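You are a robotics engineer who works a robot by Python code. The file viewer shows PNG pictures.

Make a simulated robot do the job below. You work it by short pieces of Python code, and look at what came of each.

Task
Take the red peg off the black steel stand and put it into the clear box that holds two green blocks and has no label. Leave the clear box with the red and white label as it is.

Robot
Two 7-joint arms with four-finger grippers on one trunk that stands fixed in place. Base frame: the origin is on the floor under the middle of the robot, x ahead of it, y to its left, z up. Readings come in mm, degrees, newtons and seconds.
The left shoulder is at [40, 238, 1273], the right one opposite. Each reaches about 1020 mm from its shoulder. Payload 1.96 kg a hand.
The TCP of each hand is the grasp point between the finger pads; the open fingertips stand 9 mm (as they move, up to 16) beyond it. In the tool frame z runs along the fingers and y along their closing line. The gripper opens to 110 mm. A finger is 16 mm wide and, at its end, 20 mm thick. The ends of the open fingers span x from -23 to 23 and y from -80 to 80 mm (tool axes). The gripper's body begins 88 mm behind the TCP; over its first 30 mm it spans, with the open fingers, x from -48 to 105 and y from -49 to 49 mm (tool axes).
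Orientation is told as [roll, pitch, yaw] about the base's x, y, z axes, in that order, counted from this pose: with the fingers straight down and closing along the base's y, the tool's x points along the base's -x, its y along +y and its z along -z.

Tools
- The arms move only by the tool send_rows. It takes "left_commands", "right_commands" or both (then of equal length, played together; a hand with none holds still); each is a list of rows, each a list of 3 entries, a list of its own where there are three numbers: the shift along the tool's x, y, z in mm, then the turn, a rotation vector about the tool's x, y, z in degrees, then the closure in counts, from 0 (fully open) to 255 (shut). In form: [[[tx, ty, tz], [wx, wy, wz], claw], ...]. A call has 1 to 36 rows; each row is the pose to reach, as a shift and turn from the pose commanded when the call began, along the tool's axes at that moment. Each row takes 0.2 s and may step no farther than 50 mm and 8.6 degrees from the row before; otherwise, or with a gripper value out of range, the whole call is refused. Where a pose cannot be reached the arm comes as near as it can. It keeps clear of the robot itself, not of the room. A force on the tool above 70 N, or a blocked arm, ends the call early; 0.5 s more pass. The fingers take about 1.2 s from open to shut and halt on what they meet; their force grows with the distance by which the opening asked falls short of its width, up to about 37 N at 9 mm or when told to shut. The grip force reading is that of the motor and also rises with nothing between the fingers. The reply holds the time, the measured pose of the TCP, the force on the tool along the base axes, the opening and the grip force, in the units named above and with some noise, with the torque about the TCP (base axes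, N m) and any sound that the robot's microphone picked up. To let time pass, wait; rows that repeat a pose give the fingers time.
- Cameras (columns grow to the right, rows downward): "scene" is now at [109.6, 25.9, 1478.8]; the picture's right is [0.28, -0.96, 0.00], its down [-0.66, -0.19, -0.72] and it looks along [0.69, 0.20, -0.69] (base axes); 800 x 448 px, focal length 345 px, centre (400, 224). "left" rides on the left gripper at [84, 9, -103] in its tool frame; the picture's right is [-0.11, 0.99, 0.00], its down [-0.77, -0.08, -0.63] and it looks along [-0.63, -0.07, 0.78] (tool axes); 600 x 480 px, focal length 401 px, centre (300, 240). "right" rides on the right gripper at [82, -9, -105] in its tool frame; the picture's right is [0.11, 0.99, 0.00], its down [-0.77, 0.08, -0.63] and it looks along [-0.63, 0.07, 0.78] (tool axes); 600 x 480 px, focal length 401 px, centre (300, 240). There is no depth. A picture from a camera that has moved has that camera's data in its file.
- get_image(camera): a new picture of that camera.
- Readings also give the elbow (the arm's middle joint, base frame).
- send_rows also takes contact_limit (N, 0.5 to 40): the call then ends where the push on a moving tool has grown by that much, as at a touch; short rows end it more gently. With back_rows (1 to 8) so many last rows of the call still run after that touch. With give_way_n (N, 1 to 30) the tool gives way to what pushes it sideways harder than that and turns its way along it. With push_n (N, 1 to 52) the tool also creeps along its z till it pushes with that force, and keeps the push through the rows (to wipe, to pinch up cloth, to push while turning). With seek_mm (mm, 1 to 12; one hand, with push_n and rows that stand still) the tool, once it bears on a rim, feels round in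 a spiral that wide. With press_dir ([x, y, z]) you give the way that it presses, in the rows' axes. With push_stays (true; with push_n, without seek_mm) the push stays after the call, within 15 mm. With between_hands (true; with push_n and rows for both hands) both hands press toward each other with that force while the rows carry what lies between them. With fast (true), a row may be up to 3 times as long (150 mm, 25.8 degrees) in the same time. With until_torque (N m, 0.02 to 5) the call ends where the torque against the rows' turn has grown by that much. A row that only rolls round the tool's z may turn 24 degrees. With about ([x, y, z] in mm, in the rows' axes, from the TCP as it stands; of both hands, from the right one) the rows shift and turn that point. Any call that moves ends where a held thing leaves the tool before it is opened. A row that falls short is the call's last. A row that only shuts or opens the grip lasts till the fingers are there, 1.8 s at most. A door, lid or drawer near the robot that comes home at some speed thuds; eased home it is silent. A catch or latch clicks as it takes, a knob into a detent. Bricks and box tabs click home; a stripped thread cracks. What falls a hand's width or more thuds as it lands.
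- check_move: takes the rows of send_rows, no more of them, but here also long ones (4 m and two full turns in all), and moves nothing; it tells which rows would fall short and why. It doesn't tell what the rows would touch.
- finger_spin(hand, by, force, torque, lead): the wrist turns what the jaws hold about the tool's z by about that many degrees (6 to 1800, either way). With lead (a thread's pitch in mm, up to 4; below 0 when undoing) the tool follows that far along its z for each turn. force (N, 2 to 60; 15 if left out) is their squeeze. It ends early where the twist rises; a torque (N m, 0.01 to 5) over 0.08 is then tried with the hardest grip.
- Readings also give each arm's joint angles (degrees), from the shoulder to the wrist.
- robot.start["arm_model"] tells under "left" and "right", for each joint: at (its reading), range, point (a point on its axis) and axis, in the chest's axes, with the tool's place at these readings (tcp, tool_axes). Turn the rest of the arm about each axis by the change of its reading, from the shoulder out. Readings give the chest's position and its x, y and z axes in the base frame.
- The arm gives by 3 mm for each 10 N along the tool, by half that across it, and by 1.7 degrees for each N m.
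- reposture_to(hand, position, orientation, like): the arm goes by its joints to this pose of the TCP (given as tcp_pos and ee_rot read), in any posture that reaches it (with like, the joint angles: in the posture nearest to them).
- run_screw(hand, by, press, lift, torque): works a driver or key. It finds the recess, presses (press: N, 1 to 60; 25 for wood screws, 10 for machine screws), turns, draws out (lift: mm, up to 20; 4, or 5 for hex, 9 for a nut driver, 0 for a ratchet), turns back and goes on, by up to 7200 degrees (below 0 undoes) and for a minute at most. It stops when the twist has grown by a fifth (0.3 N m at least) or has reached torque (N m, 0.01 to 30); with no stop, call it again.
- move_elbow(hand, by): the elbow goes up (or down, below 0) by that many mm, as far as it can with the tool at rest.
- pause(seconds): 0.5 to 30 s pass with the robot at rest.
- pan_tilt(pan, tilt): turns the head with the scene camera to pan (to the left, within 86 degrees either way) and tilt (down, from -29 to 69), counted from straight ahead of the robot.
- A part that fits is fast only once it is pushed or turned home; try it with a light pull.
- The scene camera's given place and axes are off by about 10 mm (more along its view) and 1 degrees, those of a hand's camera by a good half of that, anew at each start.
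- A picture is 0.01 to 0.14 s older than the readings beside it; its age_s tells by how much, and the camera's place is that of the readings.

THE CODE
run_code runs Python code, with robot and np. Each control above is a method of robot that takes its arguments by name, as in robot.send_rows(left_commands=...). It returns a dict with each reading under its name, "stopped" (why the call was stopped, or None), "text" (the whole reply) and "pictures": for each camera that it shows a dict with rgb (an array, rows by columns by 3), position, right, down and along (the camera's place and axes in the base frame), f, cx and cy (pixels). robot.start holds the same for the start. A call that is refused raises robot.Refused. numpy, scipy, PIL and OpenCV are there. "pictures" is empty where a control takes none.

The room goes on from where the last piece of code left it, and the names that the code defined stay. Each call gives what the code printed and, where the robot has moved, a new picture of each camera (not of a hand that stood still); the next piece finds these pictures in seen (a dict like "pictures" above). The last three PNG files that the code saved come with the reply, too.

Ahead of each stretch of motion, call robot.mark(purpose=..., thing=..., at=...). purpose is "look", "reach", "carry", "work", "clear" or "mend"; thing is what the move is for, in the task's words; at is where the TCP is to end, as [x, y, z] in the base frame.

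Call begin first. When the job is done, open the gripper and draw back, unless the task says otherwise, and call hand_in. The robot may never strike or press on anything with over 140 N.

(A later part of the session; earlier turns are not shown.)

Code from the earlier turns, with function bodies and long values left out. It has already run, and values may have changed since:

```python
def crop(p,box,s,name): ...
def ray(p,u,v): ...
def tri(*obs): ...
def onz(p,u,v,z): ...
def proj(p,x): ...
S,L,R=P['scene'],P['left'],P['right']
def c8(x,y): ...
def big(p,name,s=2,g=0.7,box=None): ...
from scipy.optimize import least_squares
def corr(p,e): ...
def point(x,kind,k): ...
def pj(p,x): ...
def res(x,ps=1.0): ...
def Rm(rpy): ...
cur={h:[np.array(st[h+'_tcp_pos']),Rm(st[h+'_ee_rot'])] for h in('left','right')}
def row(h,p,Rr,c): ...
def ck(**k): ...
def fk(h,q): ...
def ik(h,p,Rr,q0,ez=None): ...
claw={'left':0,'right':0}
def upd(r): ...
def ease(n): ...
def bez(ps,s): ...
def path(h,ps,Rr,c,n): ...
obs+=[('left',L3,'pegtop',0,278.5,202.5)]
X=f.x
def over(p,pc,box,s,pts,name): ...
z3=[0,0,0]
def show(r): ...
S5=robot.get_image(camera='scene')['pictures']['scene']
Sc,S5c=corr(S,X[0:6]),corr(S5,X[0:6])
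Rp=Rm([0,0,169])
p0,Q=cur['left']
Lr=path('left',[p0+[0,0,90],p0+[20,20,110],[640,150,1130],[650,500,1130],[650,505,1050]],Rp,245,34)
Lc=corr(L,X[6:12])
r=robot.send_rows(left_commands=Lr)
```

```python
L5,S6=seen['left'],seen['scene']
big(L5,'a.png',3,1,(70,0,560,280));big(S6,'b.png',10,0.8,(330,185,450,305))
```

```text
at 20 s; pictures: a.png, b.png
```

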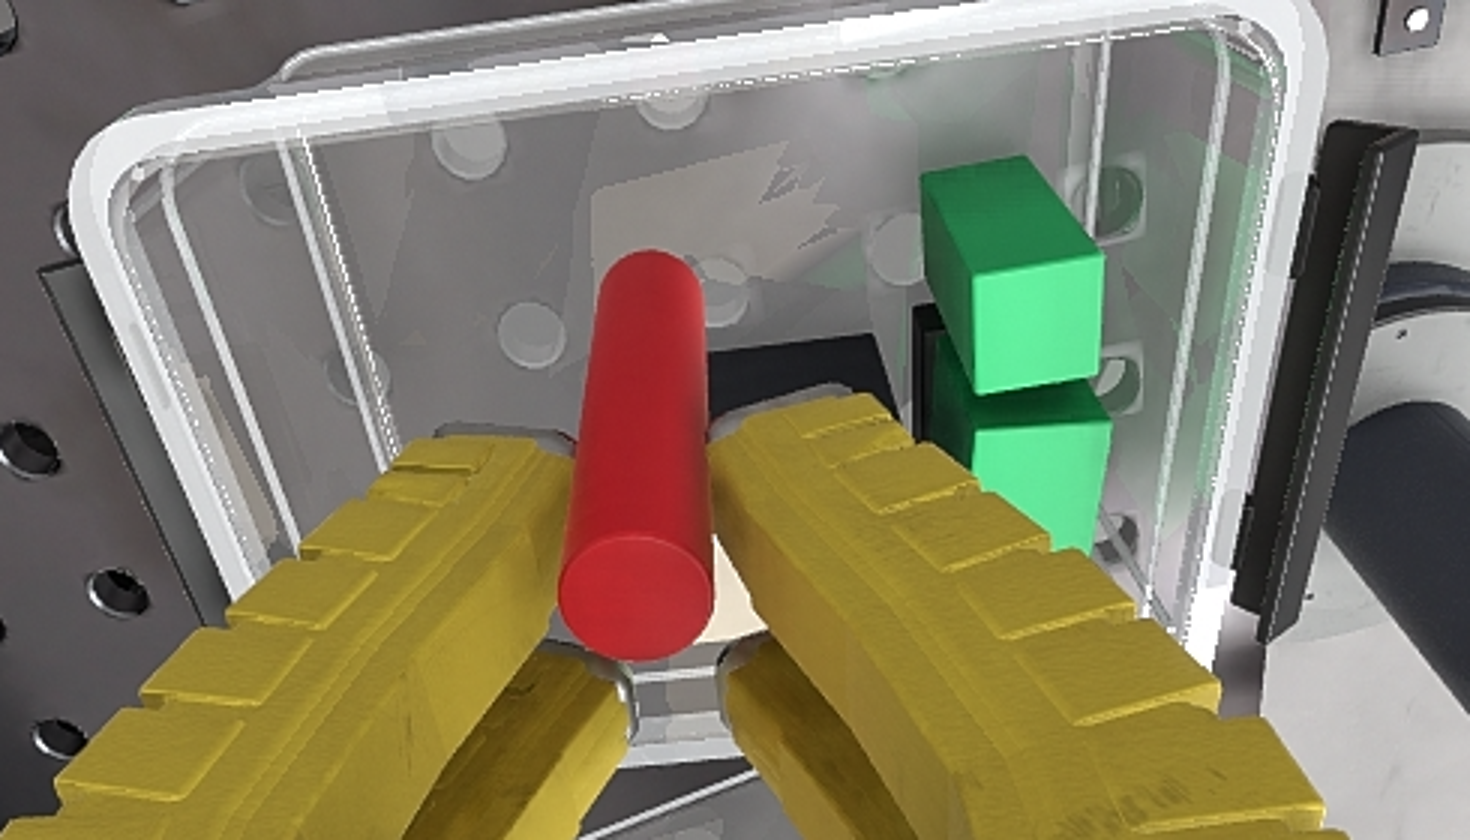

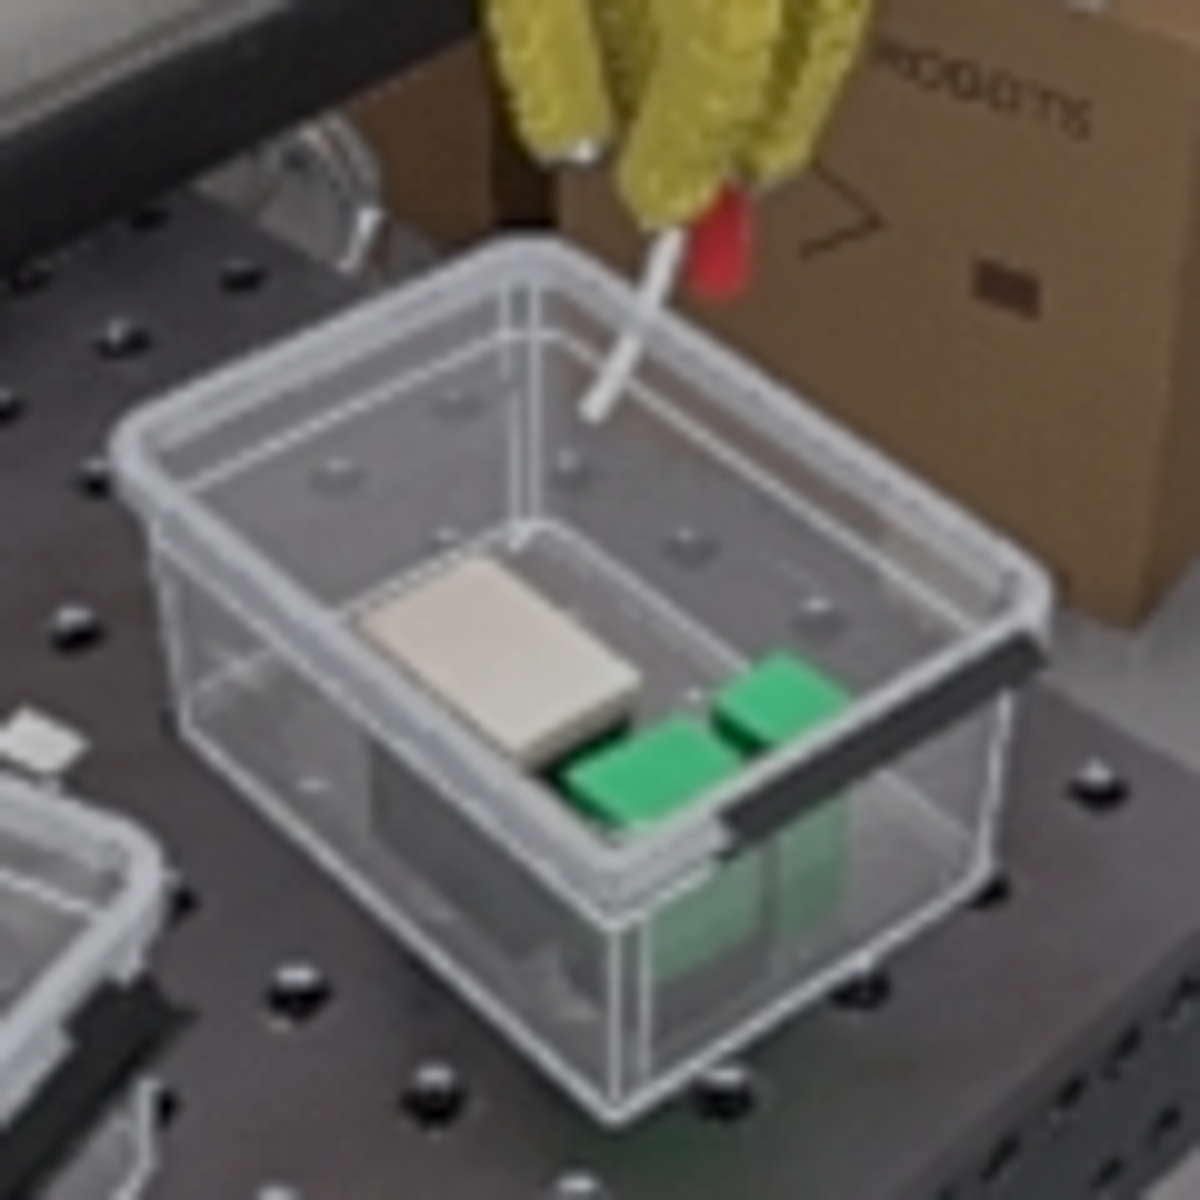

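```python
a3=lambda x,y:(70+x/3,y/3); b10=lambda x,y:(330+x/10,185+y/10)
L5c,S6c=corr(L5,X[6:12]),corr(S6,X[0:6])
grid=[(k,m) for k in range(0,8) for m in range(0,9)]
for cam,p,pc,uv in [('left',L5,L5c,a3(*h)) for h in [(470,145),(531,335),(28,448),(117,593),(60,738),(357,373),(1113,200),(1110,375)]]+[('scene',S6,S6c,b10(*h)) for h in [(1098,785),(722,1095),(437,1095),(297,988),(75,625),(122,338),(240,275),(690,545),(818,615)]]:
    k=min(grid,key=lambda k:np.linalg.norm(pj(pc,point(X,'table',k))-uv));print(k,pj(pc,point(X,'table',k))-uv)
    obs.append((cam,p,'table',k,*uv))
f=least_squares(res,X,args=(0.3,),loss='soft_l1');X=f.x
print(f.cost,X[:18].reshape(3,6),X[18:24],X[24:31],X[31:],sep='\n')
L5c,S6c=corr(L5,X[6:12]),corr(S6,X[0:6]);p0,Q=cur['left']
def tl(x): return (Q.T@(np.array(x)-p0)).round(1)
for n,a,b in [('green far-left top',(972,274),(783,650)),('green near-left top',(977,394),(715,700)),('green2',(975,430),(682,715)),('rim farL',(88,145),(530,238)),('bottom farL',(295,55),(530,520))]:
    x,e=tri((L5c,*a3(*a)),(S6c,*b10(*b)));print(n,x,e,tl(x))
zt=X[26]
for n,a,z in [('black base R',(873,335),zt+3),('black base mid',(710,352),zt+3),('bottom far',(320,50),zt),('bottom far',(700,2),zt),('bottom left',(305,135),zt+3),('bottom left',(400,440),zt+3),('rim in far',(250,135),938),('rim in far',(900,50),938),('rim in left',(130,240),938),('rim in left',(270,570),938),('green base',(921,173),zt+3)]:
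    x=onz(L5c,*a3(*a),z);print(n,x,tl(x))
for b in [(470,555),(640,678)]:
    x=onz(S6c,*b10(*b),912);print('beige',x,tl(x))
```

```text
(1, 3) [-11.6   -3.85]
(2, 3) [-9.83 -1.49]
(2, 6) [-10.53   0.11]
(3, 6) [-8.85 -0.29]
(4, 7) [-8.27  0.75]
(2, 4) [-10.19  -0.55]
(2, 0) [-13.6   -0.85]
(3, 0) [-11.16   2.23]
(0, 0) [-0.58 -0.12]
(3, 0) [-0.46 -0.45]
(4, 1) [-0.86  0.09]
(4, 2) [-0.54  0.31]
(3, 5) [-0.47  0.12]
(1, 7) [-0.34 -0.53]
(0, 7) [-0.15 -0.75]
(0, 3) [-0.24 -0.58]
(0, 2) [-0.28  0.13]
60.84616728923966
[[-2.96 -2.71  5.05 -1.11  0.19 -0.96]
 [-0.87  7.58 -2.14 -0.75  0.64  0.5 ]
 [-2.53 -4.3   7.58  0.08  0.18  0.27]]
[ 410.85 -132.76 1042.29   -7.19   50.31    1.23]
[708.18 398.09 844.31  -4.48  50.01 727.53 347.18]
[ 414.3  -282.56 1117.  ]
green far-left top [630.9 450.  917.1] [1.1, 1.1] [ -9.4  57.7 129.9]
green near-left top [605.5 452.4 916.9] [1.7, 1.7] [-34.7  60.2 130.2]
green2 [596.6 454.8 916.6] [0.8, 0.8] [-43.9  59.6 130.5]
rim farL [705.2 593.9 939.1] [1.6, 1.6] [ 35.5 -97.9 107.8]
bottom farL [696.5 586.  845.6] [3.4, 3.4] [ 28.7 -88.5 201.4]
black base R [593.4 469.5 847.3] [-49.8  45.8 199.8]
black base mid [602.  512.  847.3] [-49.6   2.5 199.8]
bottom far [697.1 577.2 844.3] [ 31.  -80.  202.6]
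bottom far [680.1 490.9 844.3] [ 31.1   8.  202.6]
bottom left [682.4 588.4 847.3] [ 14.4 -88.1 199.7]
bottom left [603.8 602.  847.3] [-65.3 -86.2 199.8]
rim in far [698.9 566.1 938. ] [ 34.8 -69.4 108.9]
rim in far [678.6 459.3 938. ] [ 35.6  39.3 108.9]
rim in left [690.  595.1 938. ] [ 20.4 -96.2 109. ]
rim in left [621.4 606.7 938. ] [-49.1 -94.2 109.1]
green base [629.8 450.  847.3] [-10.3  57.9 199.7]
beige [614.  538.6 912. ] [-43.1 -26.  135.1]
beige [604.9 473.8 912. ] [-39.5  39.4 135.1]
at 20 s; pictures: none, as the robot has not moved
```

```python
tg=p0+Q@np.array([-7,-17,0]);tg[2]=920
robot.mark(purpose="carry",thing="red peg",at=[float(tg[0]),float(tg[1]),907])
Lr=path('left',[[tg[0],tg[1],1025],[tg[0],tg[1],1000],tg],Rp,245,9)
print(ck(left_commands=Lr))
r=robot.send_rows(left_commands=Lr);upd(r);show(r)
if r['stopped'] is None and np.linalg.norm(r['left_contact_force'])<2.5:
    r=robot.send_rows(left_commands=[[[0,0,2.0*i],z3,245] for i in range(1,13)],contact_limit=2.0);upd(r);show(r)
```

```text
every row is in reach
None t: 21.7
left_tcp_pos: [648.5, 521.1, 921.8]
left_ee_rot: [0.5, 0.1, 169.3]
left_contact_force: [0.3, -0.1, 0.3]
left_wrist_torque: [-0.03, -0.01, -0.02]
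left_grip_width: 12.7
left_gripper_force: 23.2
left_joint angles: [70.8, 54.6, -76.1, 70.6, -131.0, 101.7, -27.2]
left_elbow: [308.9, 580.7, 1187.6]
left joints allow a turn about the tool's z of: [150.0, -210.0]
head pan, tilt: [38.0, 35.9]
stopped in row 9 (left hand): the force on the tool changed by as much as was asked; the commanded pose now lies on the row's line, as far along as the tool got t: 23.9
left_tcp_pos: [647.0, 522.3, 908.4]
left_ee_rot: [0.5, 0.2, 169.3]
left_contact_force: [-0.4, 0.0, 1.7]
left_wrist_torque: [0.01, -0.04, -0.02]
left_grip_width: 12.7
left_gripper_force: 23.6
left_joint angles: [69.5, 54.3, -75.8, 70.1, -130.7, 100.2, -26.8]
left_elbow: [311.3, 578.4, 1180.6]
left joints allow a turn about the tool's z of: [150.0, -210.0]
head pan, tilt: [38.0, 35.9]
stopped in row 9 (left hand): the force on the tool changed by as much as was asked; the commanded pose now lies on the row's line, as far along as the tool got
at 24 s; pictures: scene, left
```

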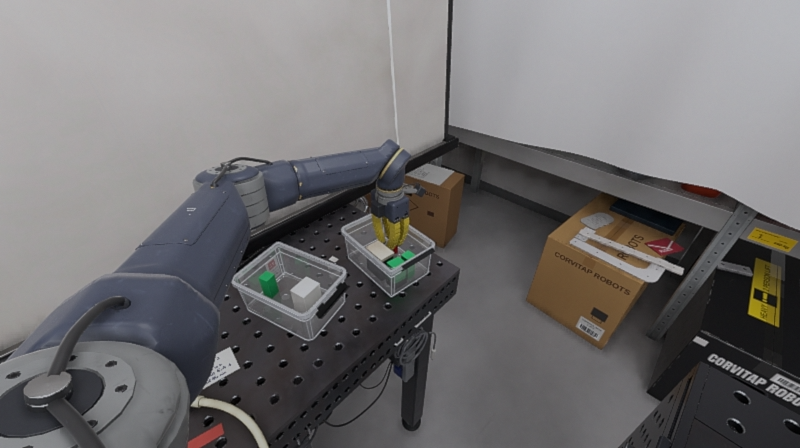

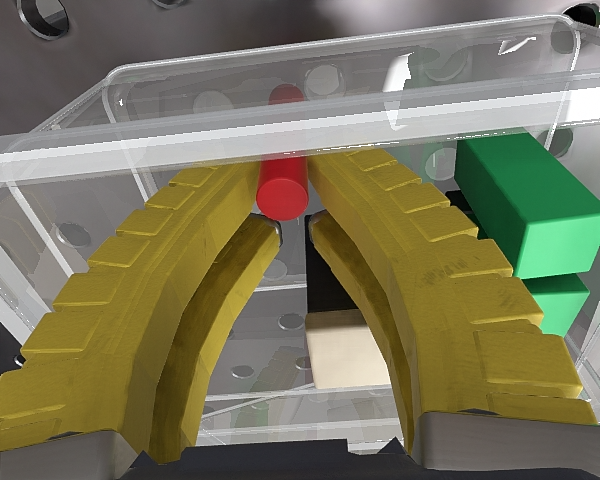

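```python
p0,Q=cur['left']
robot.mark(purpose="clear",thing="red peg",at=[float(p0[0]),float(p0[1]),1060])
Lr=[[z3,z3,c] for c in (222,208,172)]
for s in ease(9):
    dz=152*s
    c=172 if dz<60 else round(172*(152-dz)/92)
    Lr.append(row('left',p0+[0,0,dz],Q,c))
r=robot.send_rows(left_commands=Lr);upd(r);claw['left']=0;show(r)
```

```text
None t: 27.3
left_tcp_pos: [647.7, 522.1, 1058.7]
left_ee_rot: [0.2, 0.3, 169.3]
left_contact_force: [-0.6, -0.2, 0.0]
left_wrist_torque: [0.0, 0.01, 0.01]
left_grip_width: 110.2
left_gripper_force: 0.1
left_joint angles: [85.8, 56.9, -80.5, 74.3, -132.6, 116.4, -32.6]
left_elbow: [311.0, 590.9, 1259.8]
left joints allow a turn about the tool's z of: [140.0, -220.0]
head pan, tilt: [38.0, 35.9]
at 27 s; pictures: scene, left
```

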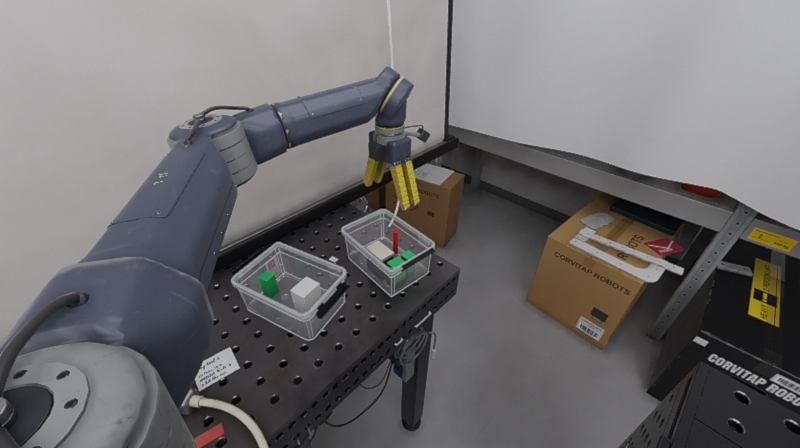

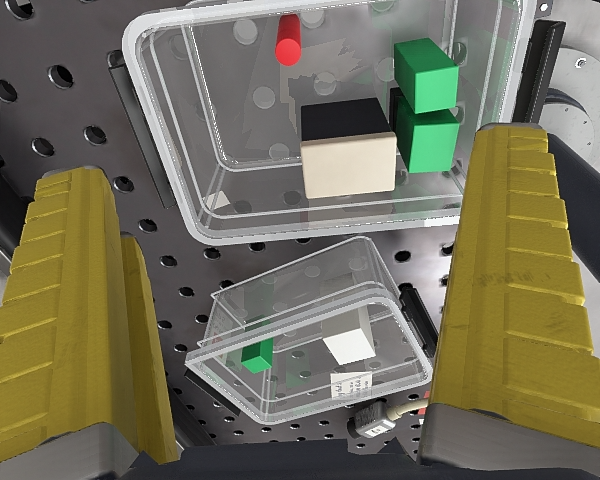

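Request:
hand_in()

```text
Handed in.
```

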